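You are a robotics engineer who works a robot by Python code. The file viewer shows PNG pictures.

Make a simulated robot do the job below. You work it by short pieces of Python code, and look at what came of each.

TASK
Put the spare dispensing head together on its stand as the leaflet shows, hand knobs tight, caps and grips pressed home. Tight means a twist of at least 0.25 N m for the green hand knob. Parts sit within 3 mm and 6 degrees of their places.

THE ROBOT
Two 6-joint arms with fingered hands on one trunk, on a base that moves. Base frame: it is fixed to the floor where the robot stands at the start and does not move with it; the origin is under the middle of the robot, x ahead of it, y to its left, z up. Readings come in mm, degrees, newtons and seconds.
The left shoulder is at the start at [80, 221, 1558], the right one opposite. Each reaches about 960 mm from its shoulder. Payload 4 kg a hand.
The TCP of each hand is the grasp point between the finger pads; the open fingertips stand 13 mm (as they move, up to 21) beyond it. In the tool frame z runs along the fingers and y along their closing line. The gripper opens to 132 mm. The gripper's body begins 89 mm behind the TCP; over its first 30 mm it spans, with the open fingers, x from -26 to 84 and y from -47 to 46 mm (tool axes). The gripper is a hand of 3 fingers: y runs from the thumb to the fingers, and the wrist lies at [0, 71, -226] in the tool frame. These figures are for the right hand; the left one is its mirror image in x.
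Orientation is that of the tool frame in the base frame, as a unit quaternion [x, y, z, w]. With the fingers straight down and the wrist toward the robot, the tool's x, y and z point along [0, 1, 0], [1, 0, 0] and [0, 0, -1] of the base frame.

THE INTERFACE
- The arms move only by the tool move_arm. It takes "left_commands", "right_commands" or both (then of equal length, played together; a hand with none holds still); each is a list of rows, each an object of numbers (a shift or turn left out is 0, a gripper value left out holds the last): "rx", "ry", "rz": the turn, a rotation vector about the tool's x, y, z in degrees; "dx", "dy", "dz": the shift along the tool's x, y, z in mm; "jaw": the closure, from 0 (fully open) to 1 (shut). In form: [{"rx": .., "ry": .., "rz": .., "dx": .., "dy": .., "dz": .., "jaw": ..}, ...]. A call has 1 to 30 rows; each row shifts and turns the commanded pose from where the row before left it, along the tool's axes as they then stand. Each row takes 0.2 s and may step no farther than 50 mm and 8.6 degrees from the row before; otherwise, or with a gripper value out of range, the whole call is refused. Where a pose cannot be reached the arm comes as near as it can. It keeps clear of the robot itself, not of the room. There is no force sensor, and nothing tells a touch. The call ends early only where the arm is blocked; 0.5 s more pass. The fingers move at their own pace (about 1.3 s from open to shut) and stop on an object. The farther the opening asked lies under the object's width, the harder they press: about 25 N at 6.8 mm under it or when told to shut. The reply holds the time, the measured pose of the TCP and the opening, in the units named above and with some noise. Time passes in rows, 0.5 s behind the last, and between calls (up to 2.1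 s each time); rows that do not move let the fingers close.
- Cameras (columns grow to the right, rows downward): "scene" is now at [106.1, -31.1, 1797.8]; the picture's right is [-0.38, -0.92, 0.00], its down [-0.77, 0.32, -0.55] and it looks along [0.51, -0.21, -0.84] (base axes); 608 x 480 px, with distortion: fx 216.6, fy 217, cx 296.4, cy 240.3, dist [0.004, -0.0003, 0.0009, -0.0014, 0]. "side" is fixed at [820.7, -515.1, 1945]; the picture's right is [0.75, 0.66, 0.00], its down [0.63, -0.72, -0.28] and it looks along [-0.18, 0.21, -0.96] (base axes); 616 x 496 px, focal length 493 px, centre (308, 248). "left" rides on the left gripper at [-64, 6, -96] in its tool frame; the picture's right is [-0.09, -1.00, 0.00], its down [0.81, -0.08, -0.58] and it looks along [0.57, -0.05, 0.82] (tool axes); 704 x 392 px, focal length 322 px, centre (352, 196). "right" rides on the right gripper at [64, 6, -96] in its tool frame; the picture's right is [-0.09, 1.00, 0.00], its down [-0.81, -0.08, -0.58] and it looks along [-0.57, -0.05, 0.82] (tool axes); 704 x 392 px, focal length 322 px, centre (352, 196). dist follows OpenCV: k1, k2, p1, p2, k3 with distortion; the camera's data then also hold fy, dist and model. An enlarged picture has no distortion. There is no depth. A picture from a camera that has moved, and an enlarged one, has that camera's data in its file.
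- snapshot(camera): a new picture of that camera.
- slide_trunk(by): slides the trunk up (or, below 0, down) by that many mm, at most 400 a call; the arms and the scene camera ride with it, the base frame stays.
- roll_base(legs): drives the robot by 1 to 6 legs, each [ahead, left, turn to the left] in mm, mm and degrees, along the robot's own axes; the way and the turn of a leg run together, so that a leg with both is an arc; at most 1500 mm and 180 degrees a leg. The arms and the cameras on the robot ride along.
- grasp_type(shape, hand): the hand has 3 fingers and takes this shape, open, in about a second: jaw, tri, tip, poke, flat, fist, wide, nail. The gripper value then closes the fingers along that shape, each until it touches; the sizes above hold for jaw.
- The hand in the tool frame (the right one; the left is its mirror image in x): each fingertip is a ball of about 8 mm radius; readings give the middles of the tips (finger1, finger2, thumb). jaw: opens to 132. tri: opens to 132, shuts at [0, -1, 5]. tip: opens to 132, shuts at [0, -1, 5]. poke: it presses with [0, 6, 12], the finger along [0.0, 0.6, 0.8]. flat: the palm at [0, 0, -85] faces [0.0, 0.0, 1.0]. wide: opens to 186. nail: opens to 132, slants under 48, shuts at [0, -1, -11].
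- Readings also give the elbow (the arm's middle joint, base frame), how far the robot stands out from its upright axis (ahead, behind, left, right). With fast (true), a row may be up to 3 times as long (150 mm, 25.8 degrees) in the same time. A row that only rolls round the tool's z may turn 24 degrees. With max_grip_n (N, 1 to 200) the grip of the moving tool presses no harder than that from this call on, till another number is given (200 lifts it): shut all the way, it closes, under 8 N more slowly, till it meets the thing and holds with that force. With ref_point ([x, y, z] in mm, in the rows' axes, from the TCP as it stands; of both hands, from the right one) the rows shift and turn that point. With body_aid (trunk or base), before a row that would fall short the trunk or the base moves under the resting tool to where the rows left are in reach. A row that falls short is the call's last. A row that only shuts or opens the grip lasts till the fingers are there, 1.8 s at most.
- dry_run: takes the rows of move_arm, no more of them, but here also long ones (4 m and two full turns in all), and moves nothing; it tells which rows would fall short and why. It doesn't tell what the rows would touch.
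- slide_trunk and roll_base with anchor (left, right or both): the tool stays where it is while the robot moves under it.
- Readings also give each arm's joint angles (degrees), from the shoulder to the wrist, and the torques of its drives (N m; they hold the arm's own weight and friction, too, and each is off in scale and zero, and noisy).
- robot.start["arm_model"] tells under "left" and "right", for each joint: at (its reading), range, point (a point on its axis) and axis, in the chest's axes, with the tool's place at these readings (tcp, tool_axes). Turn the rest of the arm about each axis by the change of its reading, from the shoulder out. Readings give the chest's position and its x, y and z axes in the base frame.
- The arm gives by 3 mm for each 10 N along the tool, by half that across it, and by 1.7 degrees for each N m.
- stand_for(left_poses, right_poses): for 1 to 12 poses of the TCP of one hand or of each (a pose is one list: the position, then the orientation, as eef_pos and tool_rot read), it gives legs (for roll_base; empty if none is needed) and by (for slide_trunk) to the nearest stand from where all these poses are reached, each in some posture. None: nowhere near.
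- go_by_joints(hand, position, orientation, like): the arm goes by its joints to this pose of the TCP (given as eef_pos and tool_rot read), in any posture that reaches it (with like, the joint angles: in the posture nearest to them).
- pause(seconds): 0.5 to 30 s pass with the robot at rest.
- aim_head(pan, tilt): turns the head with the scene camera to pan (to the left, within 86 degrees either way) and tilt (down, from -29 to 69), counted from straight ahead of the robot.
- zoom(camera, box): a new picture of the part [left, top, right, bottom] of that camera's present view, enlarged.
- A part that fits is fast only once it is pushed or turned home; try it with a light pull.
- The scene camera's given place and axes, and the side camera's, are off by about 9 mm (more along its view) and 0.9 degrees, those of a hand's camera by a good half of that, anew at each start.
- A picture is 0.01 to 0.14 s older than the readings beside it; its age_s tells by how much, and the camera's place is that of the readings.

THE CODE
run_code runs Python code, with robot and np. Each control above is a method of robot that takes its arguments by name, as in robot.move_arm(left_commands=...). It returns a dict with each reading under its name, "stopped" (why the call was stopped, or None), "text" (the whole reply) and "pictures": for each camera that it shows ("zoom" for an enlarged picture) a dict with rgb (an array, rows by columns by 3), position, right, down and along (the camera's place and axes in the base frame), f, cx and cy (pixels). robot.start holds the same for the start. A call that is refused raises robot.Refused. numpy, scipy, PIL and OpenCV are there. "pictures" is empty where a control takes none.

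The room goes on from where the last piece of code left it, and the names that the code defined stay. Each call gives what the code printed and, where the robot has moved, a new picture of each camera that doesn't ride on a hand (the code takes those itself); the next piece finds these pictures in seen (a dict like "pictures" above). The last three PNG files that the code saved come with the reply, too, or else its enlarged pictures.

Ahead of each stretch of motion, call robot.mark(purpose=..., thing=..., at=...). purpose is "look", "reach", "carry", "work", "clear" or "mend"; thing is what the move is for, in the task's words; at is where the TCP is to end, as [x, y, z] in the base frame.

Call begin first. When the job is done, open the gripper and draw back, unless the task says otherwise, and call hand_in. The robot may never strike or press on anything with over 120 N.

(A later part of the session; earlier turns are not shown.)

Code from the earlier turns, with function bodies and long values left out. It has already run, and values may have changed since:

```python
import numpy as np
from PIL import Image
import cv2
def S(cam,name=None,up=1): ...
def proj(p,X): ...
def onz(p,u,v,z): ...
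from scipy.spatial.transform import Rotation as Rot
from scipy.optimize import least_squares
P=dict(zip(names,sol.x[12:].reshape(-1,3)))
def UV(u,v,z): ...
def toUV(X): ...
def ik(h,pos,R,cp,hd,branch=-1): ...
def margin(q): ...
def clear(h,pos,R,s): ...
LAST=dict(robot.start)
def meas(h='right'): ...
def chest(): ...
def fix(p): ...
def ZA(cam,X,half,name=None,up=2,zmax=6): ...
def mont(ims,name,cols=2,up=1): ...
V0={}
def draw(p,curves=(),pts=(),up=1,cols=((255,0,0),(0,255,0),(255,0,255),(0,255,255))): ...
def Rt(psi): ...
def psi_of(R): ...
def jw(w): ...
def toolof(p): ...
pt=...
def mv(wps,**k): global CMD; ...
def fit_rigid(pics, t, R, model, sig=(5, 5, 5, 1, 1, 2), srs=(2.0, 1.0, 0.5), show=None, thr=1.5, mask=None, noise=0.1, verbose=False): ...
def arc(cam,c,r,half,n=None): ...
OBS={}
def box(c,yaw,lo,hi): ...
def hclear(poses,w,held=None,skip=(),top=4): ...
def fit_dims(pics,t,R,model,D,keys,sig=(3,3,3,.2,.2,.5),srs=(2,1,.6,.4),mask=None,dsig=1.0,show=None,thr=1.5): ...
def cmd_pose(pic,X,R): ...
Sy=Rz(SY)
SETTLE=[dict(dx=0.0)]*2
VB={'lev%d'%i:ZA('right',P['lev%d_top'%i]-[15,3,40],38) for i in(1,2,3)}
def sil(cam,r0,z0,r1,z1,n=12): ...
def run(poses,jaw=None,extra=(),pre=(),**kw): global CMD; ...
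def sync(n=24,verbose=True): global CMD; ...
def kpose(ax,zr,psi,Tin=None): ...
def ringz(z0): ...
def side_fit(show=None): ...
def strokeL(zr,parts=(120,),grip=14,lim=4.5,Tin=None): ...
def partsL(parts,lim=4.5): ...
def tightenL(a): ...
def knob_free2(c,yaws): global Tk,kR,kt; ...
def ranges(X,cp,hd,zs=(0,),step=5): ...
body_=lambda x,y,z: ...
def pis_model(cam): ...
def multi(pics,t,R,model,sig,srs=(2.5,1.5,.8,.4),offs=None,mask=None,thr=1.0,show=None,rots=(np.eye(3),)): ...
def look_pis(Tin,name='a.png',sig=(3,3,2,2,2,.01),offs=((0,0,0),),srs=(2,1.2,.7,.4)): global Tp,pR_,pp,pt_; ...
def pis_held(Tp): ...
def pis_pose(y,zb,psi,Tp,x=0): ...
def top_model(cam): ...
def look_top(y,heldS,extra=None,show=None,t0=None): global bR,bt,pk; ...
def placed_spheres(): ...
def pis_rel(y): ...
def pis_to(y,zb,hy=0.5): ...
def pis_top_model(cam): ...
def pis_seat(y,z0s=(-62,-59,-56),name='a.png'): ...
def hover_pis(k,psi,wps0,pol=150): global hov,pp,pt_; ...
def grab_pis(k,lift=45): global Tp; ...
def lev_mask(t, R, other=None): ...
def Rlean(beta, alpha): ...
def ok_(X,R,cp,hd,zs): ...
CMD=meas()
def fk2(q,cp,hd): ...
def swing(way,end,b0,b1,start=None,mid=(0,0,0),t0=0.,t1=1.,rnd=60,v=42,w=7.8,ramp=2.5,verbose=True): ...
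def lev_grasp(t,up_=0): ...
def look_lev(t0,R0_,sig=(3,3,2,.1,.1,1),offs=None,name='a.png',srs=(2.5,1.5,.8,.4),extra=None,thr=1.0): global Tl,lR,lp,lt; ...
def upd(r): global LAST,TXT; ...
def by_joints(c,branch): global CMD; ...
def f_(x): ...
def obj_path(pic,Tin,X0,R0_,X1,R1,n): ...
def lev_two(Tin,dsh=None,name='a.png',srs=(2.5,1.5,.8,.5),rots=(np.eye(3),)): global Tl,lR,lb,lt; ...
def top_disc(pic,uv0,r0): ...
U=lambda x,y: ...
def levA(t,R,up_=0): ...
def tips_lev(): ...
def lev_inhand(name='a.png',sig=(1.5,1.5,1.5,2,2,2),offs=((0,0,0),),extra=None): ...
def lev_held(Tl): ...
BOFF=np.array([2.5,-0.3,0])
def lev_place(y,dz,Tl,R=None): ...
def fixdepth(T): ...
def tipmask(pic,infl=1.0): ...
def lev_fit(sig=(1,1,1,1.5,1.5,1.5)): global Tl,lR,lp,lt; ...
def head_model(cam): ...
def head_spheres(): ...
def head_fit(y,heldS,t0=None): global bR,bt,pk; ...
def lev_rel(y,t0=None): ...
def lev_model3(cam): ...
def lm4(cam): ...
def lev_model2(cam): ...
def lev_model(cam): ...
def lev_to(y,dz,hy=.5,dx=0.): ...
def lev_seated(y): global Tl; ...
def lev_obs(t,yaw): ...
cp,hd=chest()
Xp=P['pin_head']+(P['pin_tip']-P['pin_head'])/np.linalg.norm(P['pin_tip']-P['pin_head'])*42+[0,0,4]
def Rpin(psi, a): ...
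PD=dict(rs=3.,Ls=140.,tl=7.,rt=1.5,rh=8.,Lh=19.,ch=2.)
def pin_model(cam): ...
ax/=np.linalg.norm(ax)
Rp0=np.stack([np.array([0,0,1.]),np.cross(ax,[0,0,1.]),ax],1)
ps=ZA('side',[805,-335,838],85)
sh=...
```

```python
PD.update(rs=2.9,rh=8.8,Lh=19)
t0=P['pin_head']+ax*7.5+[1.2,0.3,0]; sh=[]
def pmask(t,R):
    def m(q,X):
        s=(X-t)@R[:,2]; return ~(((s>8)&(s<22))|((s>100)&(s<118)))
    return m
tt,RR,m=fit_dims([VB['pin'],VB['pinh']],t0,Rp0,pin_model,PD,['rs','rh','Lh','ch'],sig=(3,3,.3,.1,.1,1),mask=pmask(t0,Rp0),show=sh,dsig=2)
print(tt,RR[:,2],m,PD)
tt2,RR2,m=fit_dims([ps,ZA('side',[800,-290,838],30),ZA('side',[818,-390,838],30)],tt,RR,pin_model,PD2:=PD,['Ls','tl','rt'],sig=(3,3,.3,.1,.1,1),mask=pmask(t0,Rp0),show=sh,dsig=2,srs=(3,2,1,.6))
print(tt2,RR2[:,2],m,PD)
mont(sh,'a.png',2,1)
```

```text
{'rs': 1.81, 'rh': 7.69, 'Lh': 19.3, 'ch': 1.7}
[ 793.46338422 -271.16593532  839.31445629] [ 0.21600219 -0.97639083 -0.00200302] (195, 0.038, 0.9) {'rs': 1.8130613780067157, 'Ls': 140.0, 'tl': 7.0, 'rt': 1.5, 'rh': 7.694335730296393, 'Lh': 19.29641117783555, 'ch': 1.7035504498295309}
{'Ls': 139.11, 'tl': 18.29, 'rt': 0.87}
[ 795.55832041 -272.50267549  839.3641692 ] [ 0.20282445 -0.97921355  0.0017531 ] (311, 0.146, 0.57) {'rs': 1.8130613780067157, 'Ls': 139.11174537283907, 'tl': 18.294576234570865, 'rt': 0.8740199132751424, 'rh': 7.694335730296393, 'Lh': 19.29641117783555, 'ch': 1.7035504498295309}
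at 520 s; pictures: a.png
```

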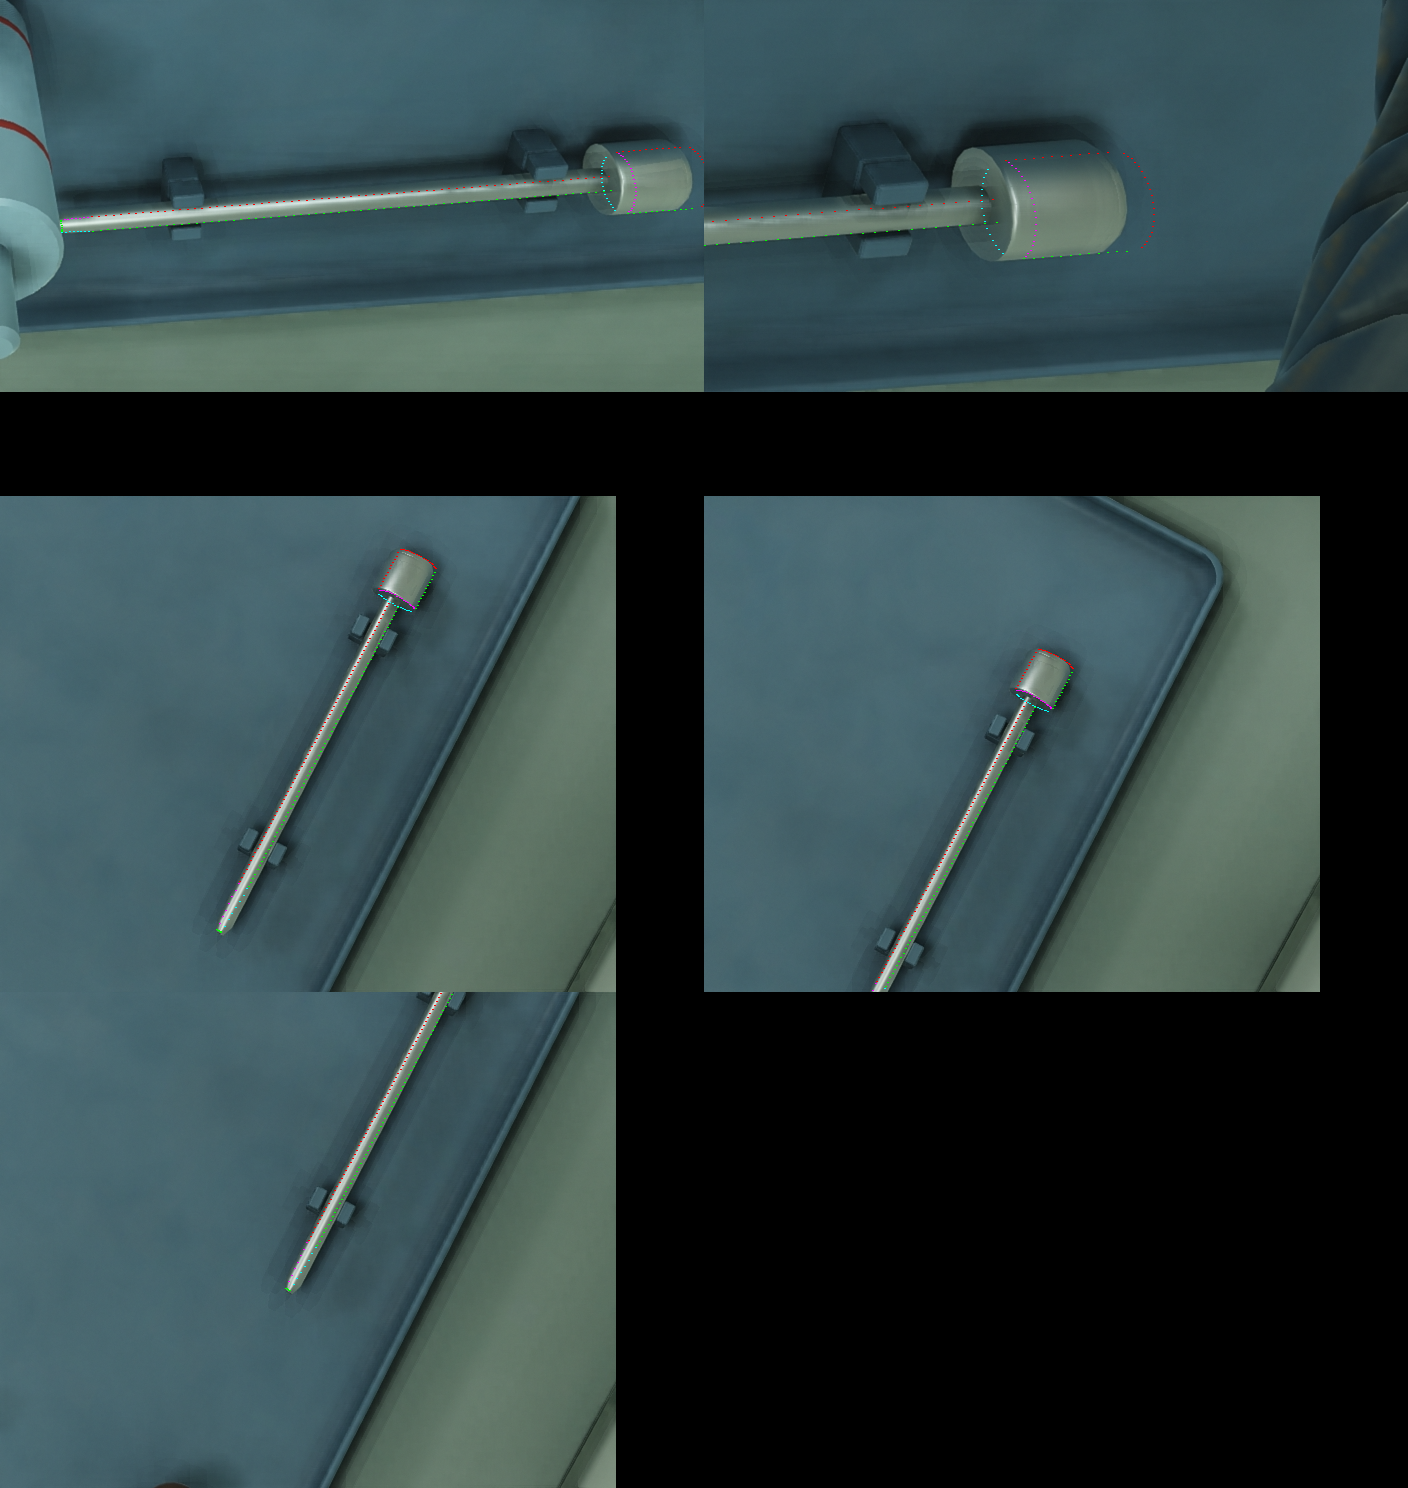

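```python
def chroma(p,cap=-.03):
    q=dict(p); a=cv2.GaussianBlur(p['rgb'].astype(np.float32),(0,0),.7); c=(a[...,0]-a[...,2])/(a.sum(2)+20); c=np.minimum(c,cap)
    g=np.clip(220+900*c,0,255).astype(np.uint8); q['rgb']=np.stack([g]*3,2); return q
PD.update(rs=3,rh=9,Lh=18,ch=1.7,tl=7,rt=1.5,Ls=140)
t0=P['pin_head']+ax*9+[1.2,0.3,0]; sh=[]
pc=[chroma(VB['pin']),chroma(VB['pinh'])]
def pin_model(cam):
    D=PD; C=[]
    C+=sil(cam,D['rs'],6,D['rs'],D['Ls']-D['tl']-1,70)
    C+=sil(cam,D['rs'],D['Ls']-D['tl'],D['rt'],D['Ls'],8)
    C+=sil(cam,D['rh'],-D['Lh']+D['ch']+1,D['rh'],-1,12)
    C+=[arc(cam,(0,0,0),D['rh'],-70 if cam[2]>0 else 70,20)]
    C+=[arc(cam,(0,0,-D['Lh']+D['ch']),D['rh'],70 if cam[2]>0 else -70,20)]
    C+=[arc(cam,(0,0,D['Ls']),D['rt'],-70 if cam[2]>D['Ls'] else 70,8)]
    return C
tt,RR,m=fit_dims(pc,t0,Rp0,pin_model,PD,['rs','rh','Lh'],sig=(3,3,.3,.1,.1,1),mask=pmask(t0,Rp0),show=sh,dsig=2,srs=(3,2,1,.6))
print(tt,RR[:,2],m,PD)
pS=[chroma(x) for x in (ps,ZA('side',[800,-290,838],30),ZA('side',[818,-390,838],30))]
tt2,RR2,m=fit_dims(pS,tt,RR,pin_model,PD,['Ls','tl','rt','Lh'],sig=(3,3,.3,.1,.1,1),mask=pmask(t0,Rp0),show=sh,dsig=2,srs=(3,2,1,.6))
print(tt2,RR2[:,2],m,PD)
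mont(sh,'a.png',2,1)
```

```text
{'rs': 1.82, 'rh': 8.93, 'Lh': 18.74}
[ 794.4698668  -274.15509821  837.51211353] [ 0.23105184 -0.97293991  0.00172785] (184, 0.079, 0.75) {'rs': 1.8153551651471052, 'Ls': 140, 'tl': 7, 'rt': 1.5, 'rh': 8.928437586186455, 'Lh': 18.736574059095513, 'ch': 1.7}
{'Ls': 139.7, 'tl': 11.29, 'rt': 1.49, 'Lh': 19.18}
[ 794.58286256 -272.37775935  837.47711401] [ 0.22872601 -0.97348748  0.00255833] (208, 0.19, 0.54) {'rs': 1.8153551651471052, 'Ls': 139.69834823073282, 'tl': 11.292231957664926, 'rt': 1.4910259720605819, 'rh': 8.928437586186455, 'Lh': 19.175415530911394, 'ch': 1.7}
at 520 s; pictures: a.png
```

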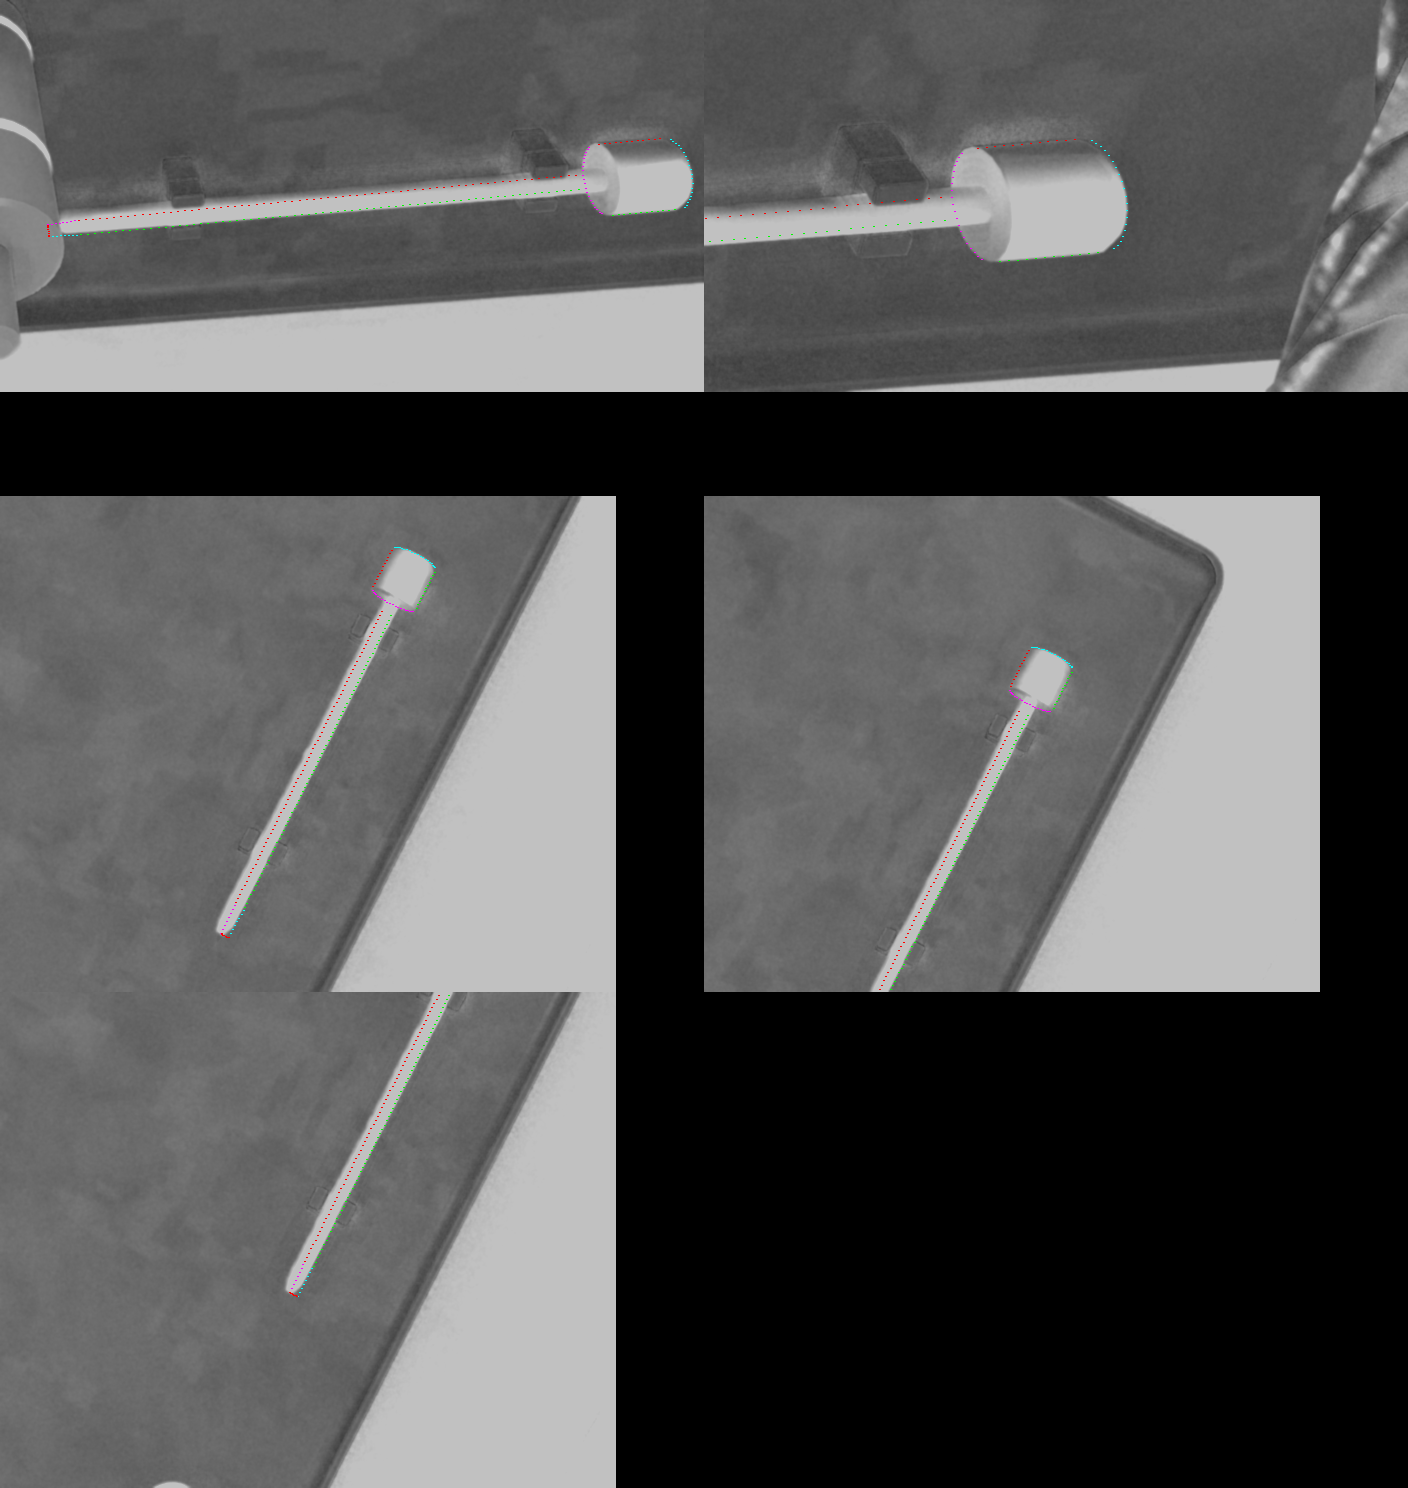

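```python
PD.update(rs=3,rh=9,Lh=18,ch=1.7,tl=7,rt=1.5,Ls=139.5)
ax=np.array([0.2155,-0.9765,0]); ax/=np.linalg.norm(ax); Rp0=np.stack([np.array([0,0,1.]),np.cross(ax,[0,0,1.]),ax],1)
def logim(p):
    q={k:v for k,v in p.items() if not k.startswith('_g')}; a=p['rgb'].astype(np.float32); q['rgb']=np.clip(90*np.log((a+8)/12),0,255).astype(np.uint8); return q
t0=np.array([794.3,-274.1,837.5]); sh=[]
tt,RR,m=fit_rigid([logim(VB['pin']),logim(VB['pinh'])],t0,Rp0,pin_model,sig=(1,1,.3,.1,.1,.3),mask=pmask(t0,Rp0),show=sh,srs=(.6,.4),thr=.7,verbose=True)
print(tt,RR[:,2],m)
tt2,RR2,m=fit_rigid([logim(x) for x in (ZA('side',[800,-290,838],30),ZA('side',[818,-390,838],30))],t0+[0.3,1.7,0],Rp0,pin_model,sig=(1,1,.3,.1,.1,.3),mask=pmask(t0,Rp0),show=sh,srs=(.8,.5),thr=.7)
print(tt2,RR2[:,2],m)
sh=[np.asarray(s) for s in sh]
mont([sh[0],sh[1],cv2.resize(sh[2][110:300,230:470],None,fx=2.6,fy=2.6,interpolation=cv2.INTER_CUBIC),cv2.resize(sh[3][170:360,200:440],None,fx=2.6,fy=2.6,interpolation=cv2.INTER_CUBIC)],'a.png',2,1)
```

```text
curve 0 46 -0.13 0.13
   curve 1 53 0.04 0.04
   curve 2 5 0.02 0.27
   curve 3 5 -0.14 0.14
   curve 4 12 -0.05 0.05
   curve 5 12 0.03 0.04
   curve 6 17 -0.01 0.02
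   curve 7 10 -0.19 0.27
   curve 8 4 0.11 0.22
   curve 0 11 -0.03 0.03
   curve 1 14 0.02 0.02
   curve 4 12 -0.0 0.01
   curve 5 12 0.03 0.03
   curve 6 18 -0.01 0.03
   curve 7 15 -0.03 0.07
[ 794.72948763 -273.71460678  836.98734969] [ 0.21654783 -0.97627135 -0.00113595] (246, 0.042, 0.89)
[ 794.41113637 -272.29824684  837.24337641] [ 0.21679694 -0.97621562  0.00146559] (160, 0.032, 0.86)
at 520 s; pictures: a.png
```

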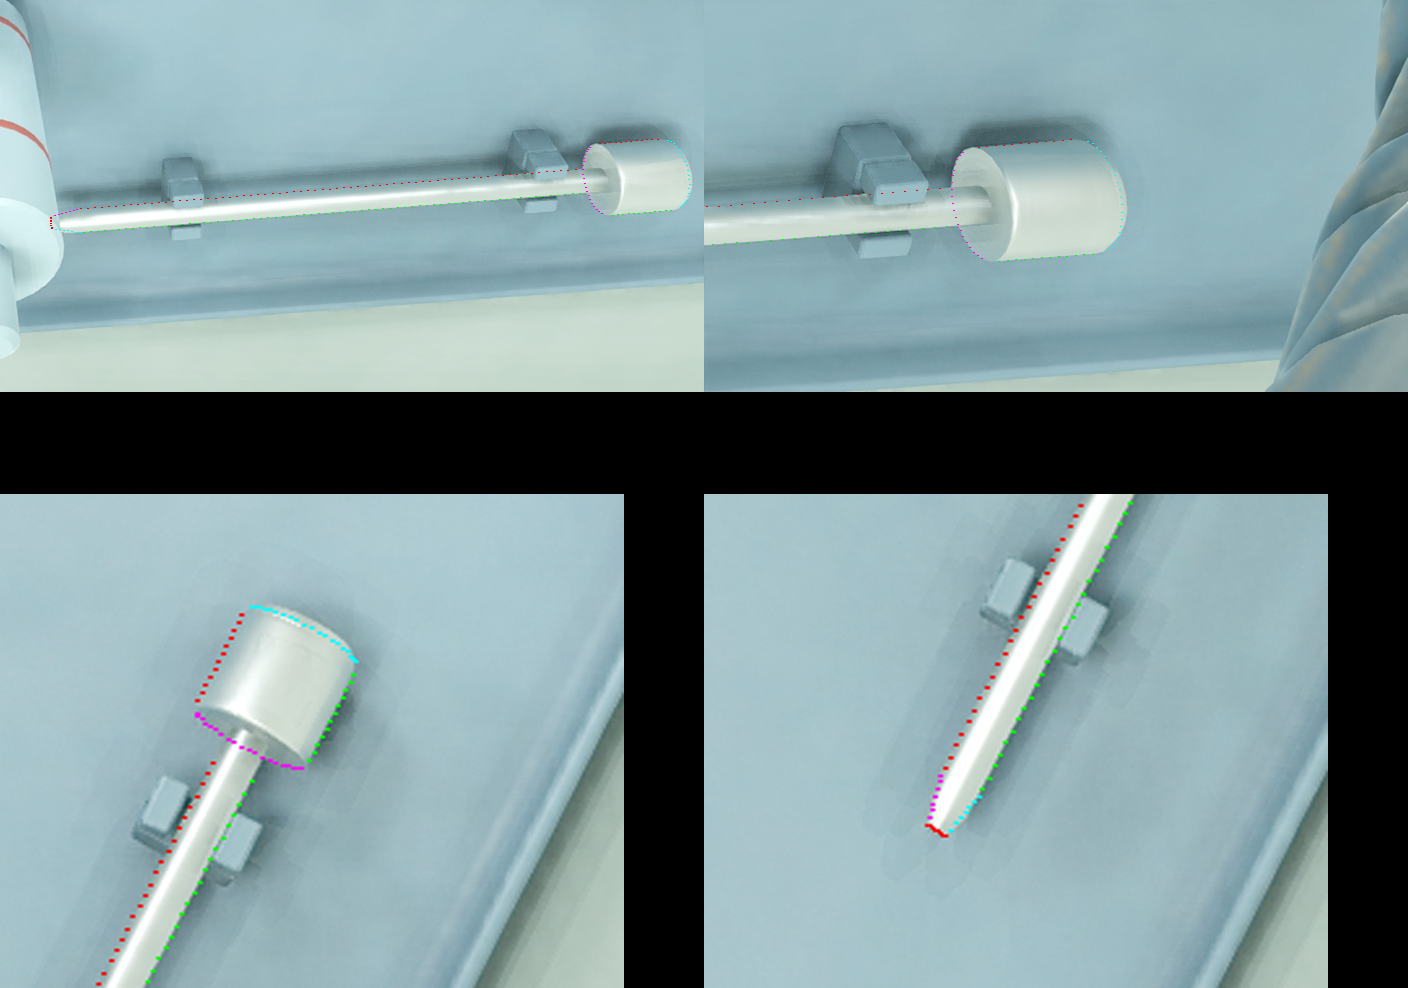

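```python
PIN=(np.array([794.6,-273.3,837.1]),RR.copy()); PINh=(tt.copy(),RR.copy())
im=logim(VB['pinh'])['rgb'][100:280,100:260]; Image.fromarray(cv2.resize(im,None,fx=6,fy=6,interpolation=cv2.INTER_CUBIC)).save('a.png')
```

```text
at 520 s; pictures: a.png
```

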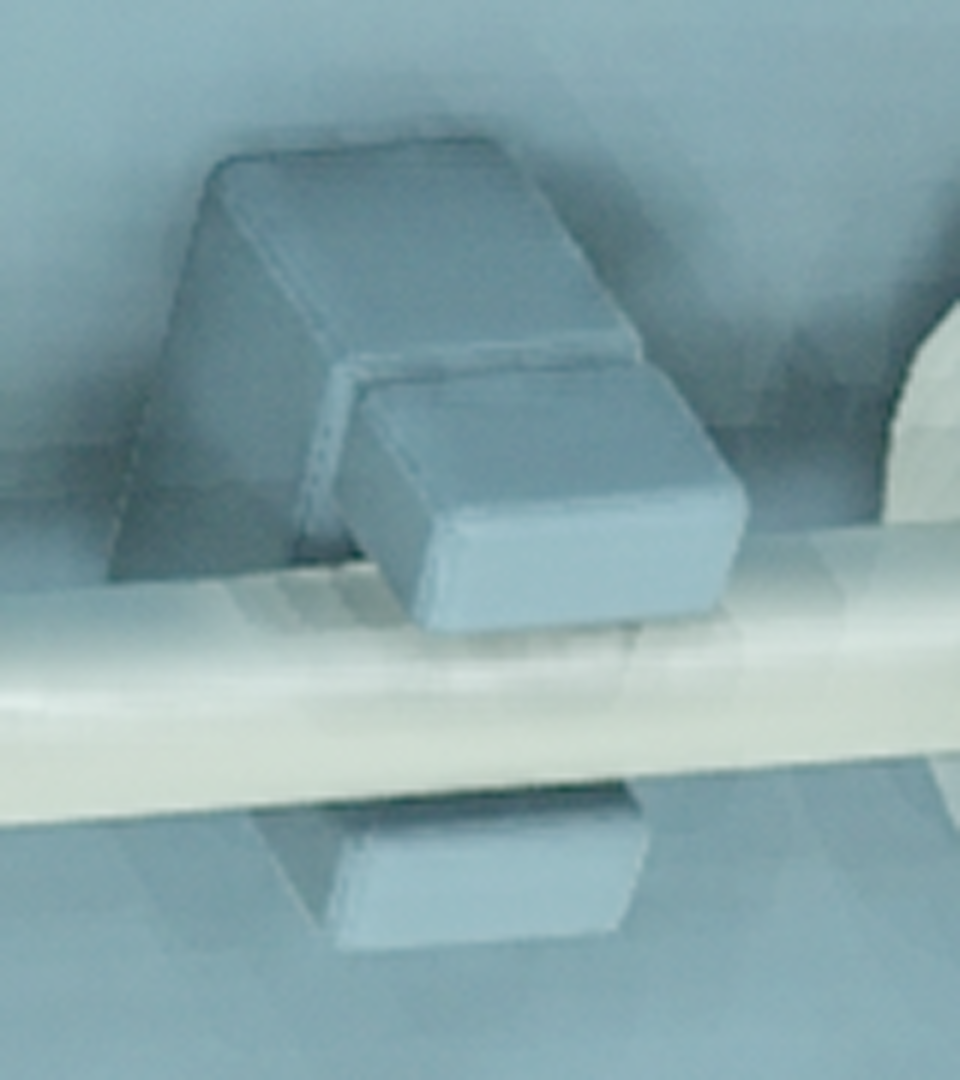

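```python
q=fix(VB['pinh']); px=lambda a,b:np.array([100+a/6,100+b/6])
obs=[px(210,160),px(338,357),px(350,382),px(436,510),px(413,632),px(345,838),px(323,952),px(495,136),px(750,488),px(640,335)]
t,R=PINh; sg=np.sign((q['position']-t)@R[:,1])
def pts(x):
    s1,s0,b,po,pi_,h0,h2,yc=x; h1=-3
    L=[(h0,b,s1),(h1,b,s1),(h1,po,s1),(h2,po,s1),(h2,pi_,s1),(h2,-pi_,s1),(h2,-po,s1),(h0,b,s0),(h2,po,s0),(h1,b,s0)]
    return np.array([t+R@[a,sg*(b_+yc),c] for a,b_,c in L])
s=least_squares(lambda x:(proj(q,pts(x))-obs).ravel(),[18,10,8,7,3.5,-12,4,0]); print(dict(zip('s1 s0 b po pi h0 h2 yc'.split(),s.x.round(2))),s.fun.round(1))
for uv in((170,203),(203,200)): print((onz(fix(VB['pin']),*uv,t[2]+4)-t)@R)
```

```text
{'s1': np.float64(19.09), 's0': np.float64(11.45), 'b': np.float64(8.03), 'po': np.float64(7.84), 'pi': np.float64(3.77), 'h0': np.float64(-11.24), 'h2': np.float64(2.68), 'yc': np.float64(0.7)} [ 0.2 -0.5  1.3  1.  -1.  -2.2  0.7  1.  -0.9 -0.2  0.5  0.3 -1.  -0.4
  1.1 -0.4 -1.4  0.7  0.4  0.7]
[  4.12501831   7.93486484 109.93333859]
[  4.11566642   8.06050665 101.69877718]
at 520 s; pictures: none, as the robot has not moved
```

```python
sync(40)
GS=42.; PIN_IN=np.array([0,-0.4,4.3])
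def pin_tool(t,axis,lean,up_=0,s=None):
    # tool x points from the tip to the head; upright, then leaned about the pin
    x=-np.asarray(axis)/np.linalg.norm(axis); z=np.array([0,0,-1.]); z=z-x*(z@x); z/=np.linalg.norm(z); R=np.stack([x,np.cross(z,x),z],1)@Rot.from_euler('X',-lean,degrees=True).as_matrix()
    return (t-x*(GS if s is None else s)+[0,0,up_]-R@PIN_IN,R)
pax=PIN[1][:,2]*[1,1,0]; pax/=np.linalg.norm(pax)
OBS['pin']=[box(PIN[0],12.5,(-3,-140,-3),(3,0,3)),box(PIN[0],12.5,(-9,0,-9),(9,18,9)),box(PIN[0],12.5,(-8,-19,-11),(8,-11.5,2.7)),box(PIN[0],12.5,(-8,-110,-11),(8,-102,2.7))]
hov=pin_tool(PIN[0],pax,11,16); cp,hd=chest()
print(toUV(hov[0]),psi_of(hov[1]),hov[1][:,2],ik('right',*hov,cp,hd,-1)['q'],ik('right',*CMD,cp,hd,-1)['q'])
for way,mid in(([CMD[0]+[0,0,100],UV(715,-330,1010)],(0,0,0)),([CMD[0]+[0,0,100],UV(715,-380,960)],(0,0,0)),([CMD[0]+[0,0,100],UV(715,-330,1010)],(0,-8,0))):
    poses,qs=swing(way,hov,-1,-1,mid=mid,t0=.2,t1=.95,rnd=50)
    print(hclear(poses,21), hclear(poses[3:],22)); print([(toUV(p).round().tolist(),round(psi_of(R)),round(np.degrees(np.arccos(-R[2,2])))) for p,R in poses[::2]])
by=Sy[:,1]
for yy in(-75,-30,0):
    for ln in(0,-10,10):
        c=pin_tool(body_(-36,yy-139.5,11.1)+Sy@BOFF,by,ln); s=ik('right',*c,cp,hd,-1); print(yy,ln,round(psi_of(c[1])),round(s['D']),s['q'].round(),np.round(clear('right',*c,s)),hclear([c],6,top=2))
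```

```text
sync n 40 rms 0.98 drift [ 0.2   0.17 -0.43] [ 0.06  0.12 -0.17] meas-cmd [ 0.16  1.6   0.96 -0.01  0.1   0.1 ]
[ 736.63616948 -448.85022444  857.39732049] 2.5263590795809137 [ 0.18628148  0.0413193  -0.98162718] [  35.12376609   33.4845817    45.35865015    2.09739857 -107.79219875
    4.24437236] [ 11.96824897  32.6832551   65.50176075  34.05348661 -83.13684023
 117.22642096]
rows 20 margin 7 board,wall [51. 30.] max dq [ 2.  6. 13.  2.  2.  9.] J6 near 0 [-83.1 -83.1] qmax 102.0
[('body', 3.8), ('pR', 4.1), ('lR', 4.2), ('pM', 5.9)] [('pin', 9.5), ('tray', 13.8), ('lR', 41.5), ('lM', 55.8)]
[([689.0, -167.0, 980.0], -86, 2), ([689.0, -168.0, 1039.0], -86, 11), ([695.0, -203.0, 1060.0], -80, 22), ([702.0, -250.0, 1042.0], -71, 30), ([709.0, -292.0, 1025.0], -61, 36), ([715.0, -329.0, 1003.0], -48, 40), ([721.0, -361.0, 971.0], -30, 40), ([726.0, -391.0, 931.0], -11, 35), ([732.0, -426.0, 887.0], 2, 24), ([737.0, -448.0, 859.0], 3, 13)]
rows 20 margin 7 board,wall [51. 30.] max dq [ 2.  7. 13.  3.  2.  9.] J6 near 0 [-83.1 -83.1] qmax 100.0
[('body', 3.7), ('pR', 4.1), ('lR', 4.1), ('pM', 5.9)] [('pin', 9.5), ('tray', 13.8), ('lR', 36.7), ('knobR', 47.0)]
[([689.0, -167.0, 980.0], -86, 2), ([689.0, -168.0, 1038.0], -86, 10), ([693.0, -201.0, 1056.0], -80, 21), ([699.0, -245.0, 1033.0], -70, 28), ([703.0, -284.0, 1012.0], -60, 35), ([708.0, -323.0, 991.0], -46, 39), ([714.0, -364.0, 966.0], -29, 39), ([721.0, -399.0, 930.0], -11, 35), ([731.0, -429.0, 886.0], 2, 24), ([737.0, -448.0, 859.0], 3, 13)]
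rows 20 margin 7 board,wall [51. 30.] max dq [ 2.  6. 13.  3.  3.  9.] J6 near 0 [-83.1 -83.1] qmax 98.0
[('body', 3.6), ('lR', 4.0), ('pR', 4.1), ('pM', 5.8)] [('pin', 9.5), ('tray', 13.8), ('lR', 40.8), ('lM', 53.9)]
[([689.0, -167.0, 980.0], -86, 3), ([689.0, -167.0, 1036.0], -86, 10), ([694.0, -199.0, 1061.0], -80, 19), ([701.0, -242.0, 1045.0], -70, 25), ([707.0, -283.0, 1029.0], -59, 30), ([714.0, -320.0, 1009.0], -45, 34), ([719.0, -355.0, 978.0], -29, 34), ([725.0, -387.0, 937.0], -12, 31), ([732.0, -425.0, 888.0], 2, 24), ([737.0, -448.0, 859.0], 3, 12)]
-75 0 -176 539 [  14.   11.   96.  -16.  -70. -156.] [ 56. 138.] [('knobR', 31.3), ('stand', 65.1)]
-75 -10 -176 520 [  11.    5.  100.  -23.  -61. -151.] [ 31. 139.] [('knobR', 32.4), ('body', 64.6)]
-75 10 -176 566 [  16.   17.   89.  -11.  -78. -158.] [ 64. 123.] [('knobR', 30.2), ('stand', 63.8)]
-30 0 -176 556 [   9.   14.   91.  -19.  -70. -150.] [ 37. 141.] [('knobR', 12.5), ('body', 38.9)]
-30 -10 -176 537 [   6.    9.   96.  -27.  -62. -145.] [ 24. 142.] [('knobR', 14.3), ('body', 39.0)]
-30 10 -176 582 [  11.   20.   85.  -13.  -78. -154.] [ 44. 126.] [('knobR', 10.7), ('body', 38.6)]
0 0 -176 569 [   6.   16.   88.  -21.  -70. -147.] [ 30. 143.] [('body', 9.3), ('knobR', 15.4)]
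0 -10 -176 550 [   3.   11.   93.  -29.  -63. -142.] [ 23. 144.] [('body', 9.3), ('knobR', 17.0)]
0 10 -176 595 [   8.   22.   81.  -15.  -77. -150.] [ 36. 129.] [('body', 9.1), ('knobR', 13.8)]
at 520 s; pictures: scene, side
```

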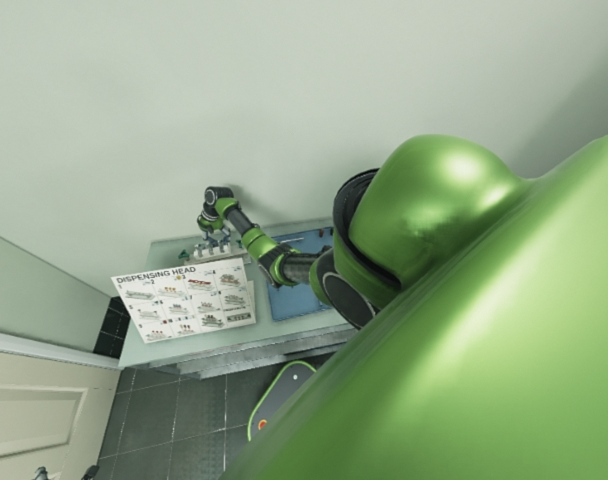

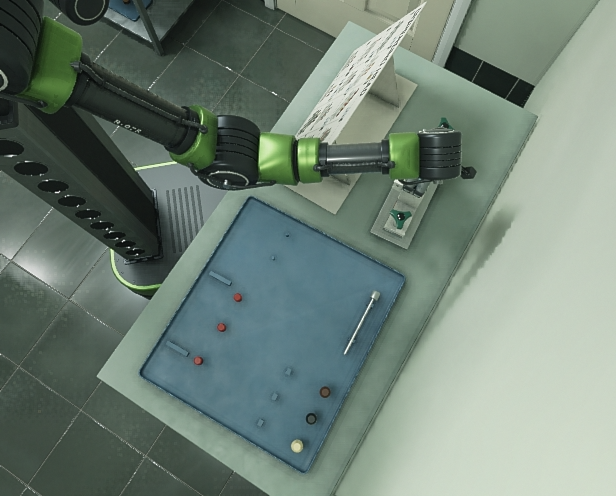

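```python
hov=pin_tool(PIN[0],pax,11,18)
poses,qs=swing([CMD[0]+[0,0,100],UV(718,-345,1005)],hov,-1,-1,mid=(0,-8,0),t0=.2,t1=.95,rnd=50)
print(hclear(poses,21), hclear(poses[3:],22))
robot.mark(purpose='reach',thing='steel pin',at=[float(x) for x in pin_tool(PIN[0],pax,9,0)[0]])
run(poses,extra=SETTLE)
sync(40)
p=S('right'); p['cam']='right'
def pin_pics(t,R): return [ZA('right',t+R@[0,0,s],h) for s,h in((0,15),(65,22),(125,20))]
pp=pin_pics(*PIN)
sh=[draw(x,[PIN[0]+C@PIN[1].T for C in pin_model(PIN[1].T@(fix(x)['position']-PIN[0]))]) for x in pp]
mont([p]+sh,'a.png',2,1)
```

```text
rows 20 margin 7 board,wall [51. 30.] max dq [ 2.  6. 13.  3.  3.  9.] J6 near 0 [-83.1 -83.1] qmax 98.0
[('body', 3.6), ('lR', 4.0), ('pR', 4.1), ('pM', 5.8)] [('pin', 10.7), ('tray', 15.8), ('lR', 41.0), ('lM', 54.1)]
rows 22 {'D': 690, 'm': 7, 'b': 51, 'w': 30, 'dq': 13, 'q6': -108}
t 524.9 tcp [ 803.8 -315.8  859.8] uv [ 736.9 -450.3  859.8] psi 2.75 zaxis [ 0.184   0.0389 -0.9822] w 22.3 tips [[11.6, 17.9, 5.7], [-11.8, 18.2, 4.6], [0.1, -20.0, 4.5]] 
 q [35.3, 32.6, 0.0, 47.6, 1.8, -109.3, 4.0] tq [-0.38, 24.65, -0.12, 8.45, -0.13, -0.22, 0.04] chest z 1485.1
 off [ 0.5 -1.4  0.4] [-0.18  0.13  0.2 ]
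sync n 40 rms 0.94 drift [ 0.59 -0.15  0.5 ] [-0.06 -0.09  0.12] meas-cmd [-0.07 -1.26 -0.09 -0.12  0.22  0.07]
at 525 s; pictures: scene, side, a.png
```

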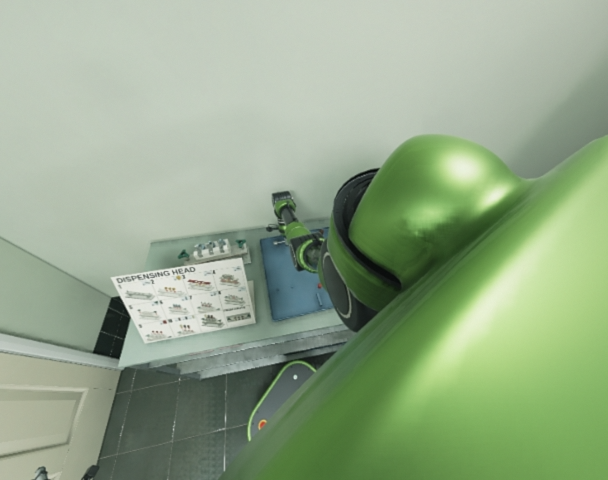

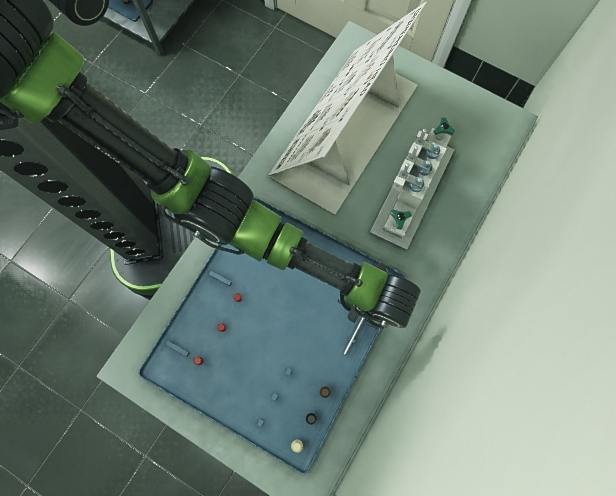

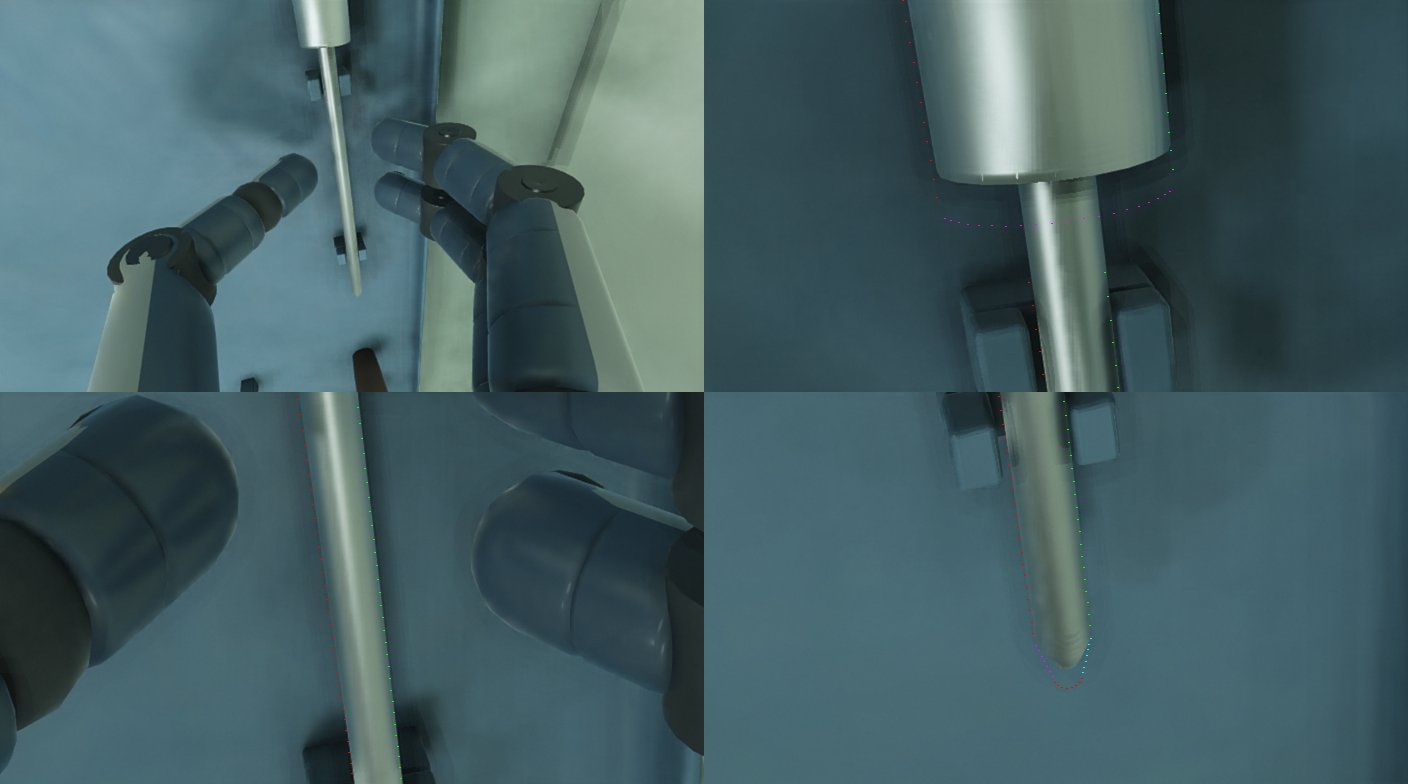

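```python
def pin_model(cam):
    D=PD; C=[]
    C+=sil(cam,D['rs'],6,D['rs'],D['Ls']-D['tl']-1,70)
    C+=sil(cam,D['rs'],D['Ls']-D['tl'],D['rt'],D['Ls'],10)
    C+=sil(cam,D['rh'],-D['Lh']+D['ch']+1,D['rh'],-1,24)
    C+=[arc(cam,(0,0,0),D['rh'],-70 if cam[2]>0 else 70,30)]
    C+=[arc(cam,(0,0,D['Ls']),D['rt'],-70 if cam[2]>D['Ls'] else 70,14)]
    return C
def look_pin(t0,R0_,sig=(3,3,3,.3,.3,1),offs=None,name='a.png',srs=(1.0,.6,.35),rests=True):
    global pp,pt,pR,Tpin
    raw=pin_pics(t0,R0_); pp=[logim(x) for x in raw]; sh=[]; tm=tipmask(pp[0]); 
    ax_=R0_[:,2]; offs=[ax_*a+R0_[:,1]*b for a in(0,-2,2,-4,4) for b in(0,)] if offs is None else offs
    pt,pR,m=multi(pp,t0,R0_,pin_model,sig,srs=srs,offs=offs,mask=tm,thr=.7,show=sh)
    t,R=toolof(pp[0]); Tpin=(R.T@(pt-t),R.T@pR)
    print('pin',pt.round(2),pR[:,2].round(4),m,'shoulder in tool',Tpin[0].round(2),'axis',Tpin[1][:,2].round(4),'tip',(Tpin[0]+Tpin[1][:,2]*PD['Ls']).round(2))
    for k,tp in enumerate(LAST['right_fingertips']):
        d=np.array(tp)-Tpin[0]; s=d@Tpin[1][:,2]; e=d-s*Tpin[1][:,2]; print('  tip',k,'s',s.round(1),'y,z',e[1:].round(1),'up',(R@e)[2].round(1),end='')
    print(' w',LAST['right_width'])
    if name: mont(sh+[S('right')],name,2,1)
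    return sh
sh=look_pin(*PIN)
PDs=dict(PD); r_=fit_dims(pp,pt,pR,pin_model,PD,['rs','Ls','tl','rt'],sig=(3,3,3,.1,.1,1),srs=(.6,.35),mask=tipmask(pp[0]),thr=.7); print(r_[0],r_[1][:,2],r_[2]); PD.update(PDs)
```

```text
pin [ 794.46 -270.88  835.53] [ 0.2153 -0.9765  0.0051] (190, 0.016, 0.96) shoulder in tool [44.08 -3.07 21.21] axis [-1.     -0.0031 -0.004 ] tip [-95.42  -3.5   20.65]
  tip 0 s 32.5 y,z [ 21.1 -15.4] up 19.0  tip 1 s 55.9 y,z [ 21.4 -16.4] up 20.1  tip 2 s 44.1 y,z [-16.8 -16.5] up 13.1 w 22.3
{'rs': 3.02, 'Ls': 139.37, 'tl': 6.43, 'rt': 1.7}
[ 794.4921099  -270.91509601  835.29994234] [ 0.21535676 -0.97652347  0.00483582] (190, 0.014, 0.97)
at 525 s; pictures: a.png
```

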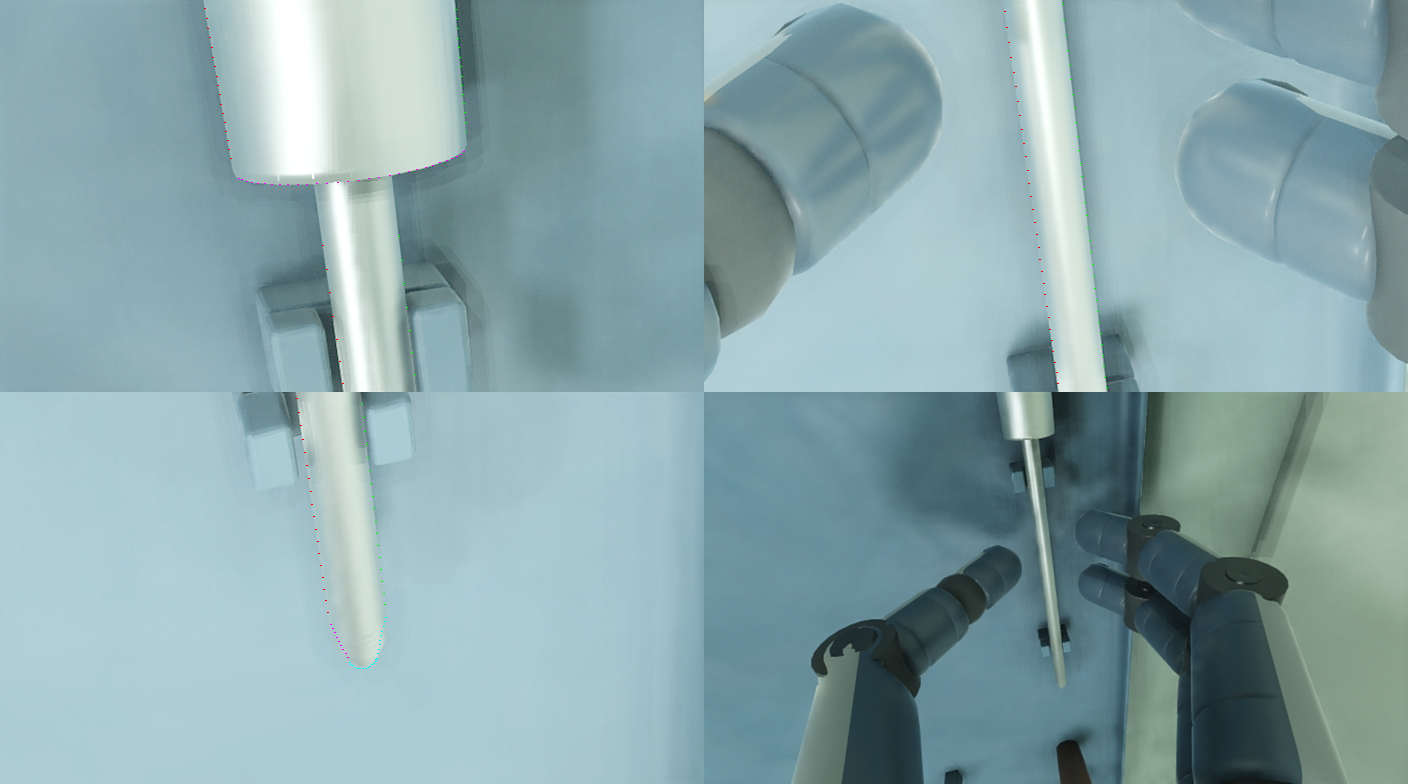

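```python
PD.update(Ls=140,tl=6.4,rt=1.7)
sh=look_pin(pt,pR,offs=[(0,0,0)],name=None)
a_=pR[:,2]*[1,1,0]; g=cmd_pose(pp[0],*pin_tool(pt,a_,9,1.5,s=42.5)); h=meas()[0]-CMD[0]; g=(g[0]+.4*h,g[1])
print(g[0]-CMD[0],ik('right',*g,*chest(),-1))
mv([g],n=5,jaw=[jw(21),jw(19),jw(17),jw(15),jw(15)],extra=SETTLE)
sh=look_pin(pt,pR)
g=cmd_pose(pp[0],*pin_tool(pt,pR[:,2]*[1,1,0],9,0,s=42.5)); print((g[0]-CMD[0]).round(2),np.degrees(Rot.from_matrix(g[1]@CMD[1].T).as_rotvec()).round(2))
```

```text
pin [ 794.48 -270.87  835.4 ] [ 0.2156 -0.9765  0.0016] (194, 0.015, 0.97) shoulder in tool [44.08 -3.08 21.34] axis [-1.0e+00 -3.4e-03 -5.0e-04] tip [-95.91  -3.55  21.27]
  tip 0 s 32.4 y,z [ 21.1 -15.6] up 19.3  tip 1 s 55.8 y,z [ 21.5 -16.7] up 20.4  tip 2 s 44.1 y,z [-16.8 -16.8] up 13.4 w 22.3
[  0.23986037   1.14889942 -15.84146727] {'q': array([  35.0822802 ,   36.95274741,   36.88942954,    2.24683274,
       -104.44015846,    4.18697841]), 'D': np.float64(704.4247557343666), 'el': array([ 532.2390541 , -397.46209994, 1208.87075455]), 'w': array([ 837.11121709, -306.21440632, 1077.93919746]), 'sh': array([ 286.41368976, -471.03719223, 1485.1       ]), 'fdir': array([ 0.92016854,  0.2754048 , -0.27828413])}
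rows 7 {'D': 704, 'm': 7, 'b': 149, 'w': 23, 'dq': 4, 'q6': -108}
t 526.5 tcp [ 803.6 -314.   841.6] uv [ 737.  -448.5  841.6] psi 2.31 zaxis [ 0.1549  0.0366 -0.9872] w 13.9 tips [[10.8, 15.9, 5.5], [-12.0, 16.2, 5.1], [0.2, -17.7, 3.7]] 
 q [35.4, 36.3, 0.0, 38.4, 2.2, -105.2, 4.0] tq [0.76, 25.25, -0.09, 8.25, -0.13, -0.13, -0.04] chest z 1485.1
 off [-0.5 -0.6 -2.5] [ 0.09  0.21 -0.12]
pin [ 794.13 -271.2   836.39] [ 0.2147 -0.9767  0.0026] (202, 0.015, 0.98) shoulder in tool [43.33 -1.08  6.09] axis [-1.      0.0038 -0.0043] tip [-96.66  -0.56   5.49]
  tip 0 s 32.6 y,z [16.9 -0.4] up 3.1  tip 1 s 55.4 y,z [17.1 -0.7] up 3.4  tip 2 s 43.1 y,z [-16.8  -2.2] up -0.5 w 13.9
[-0.42  0.77 -1.78] [-0.15  0.09  0.17]
at 527 s; pictures: scene, side, a.png
```

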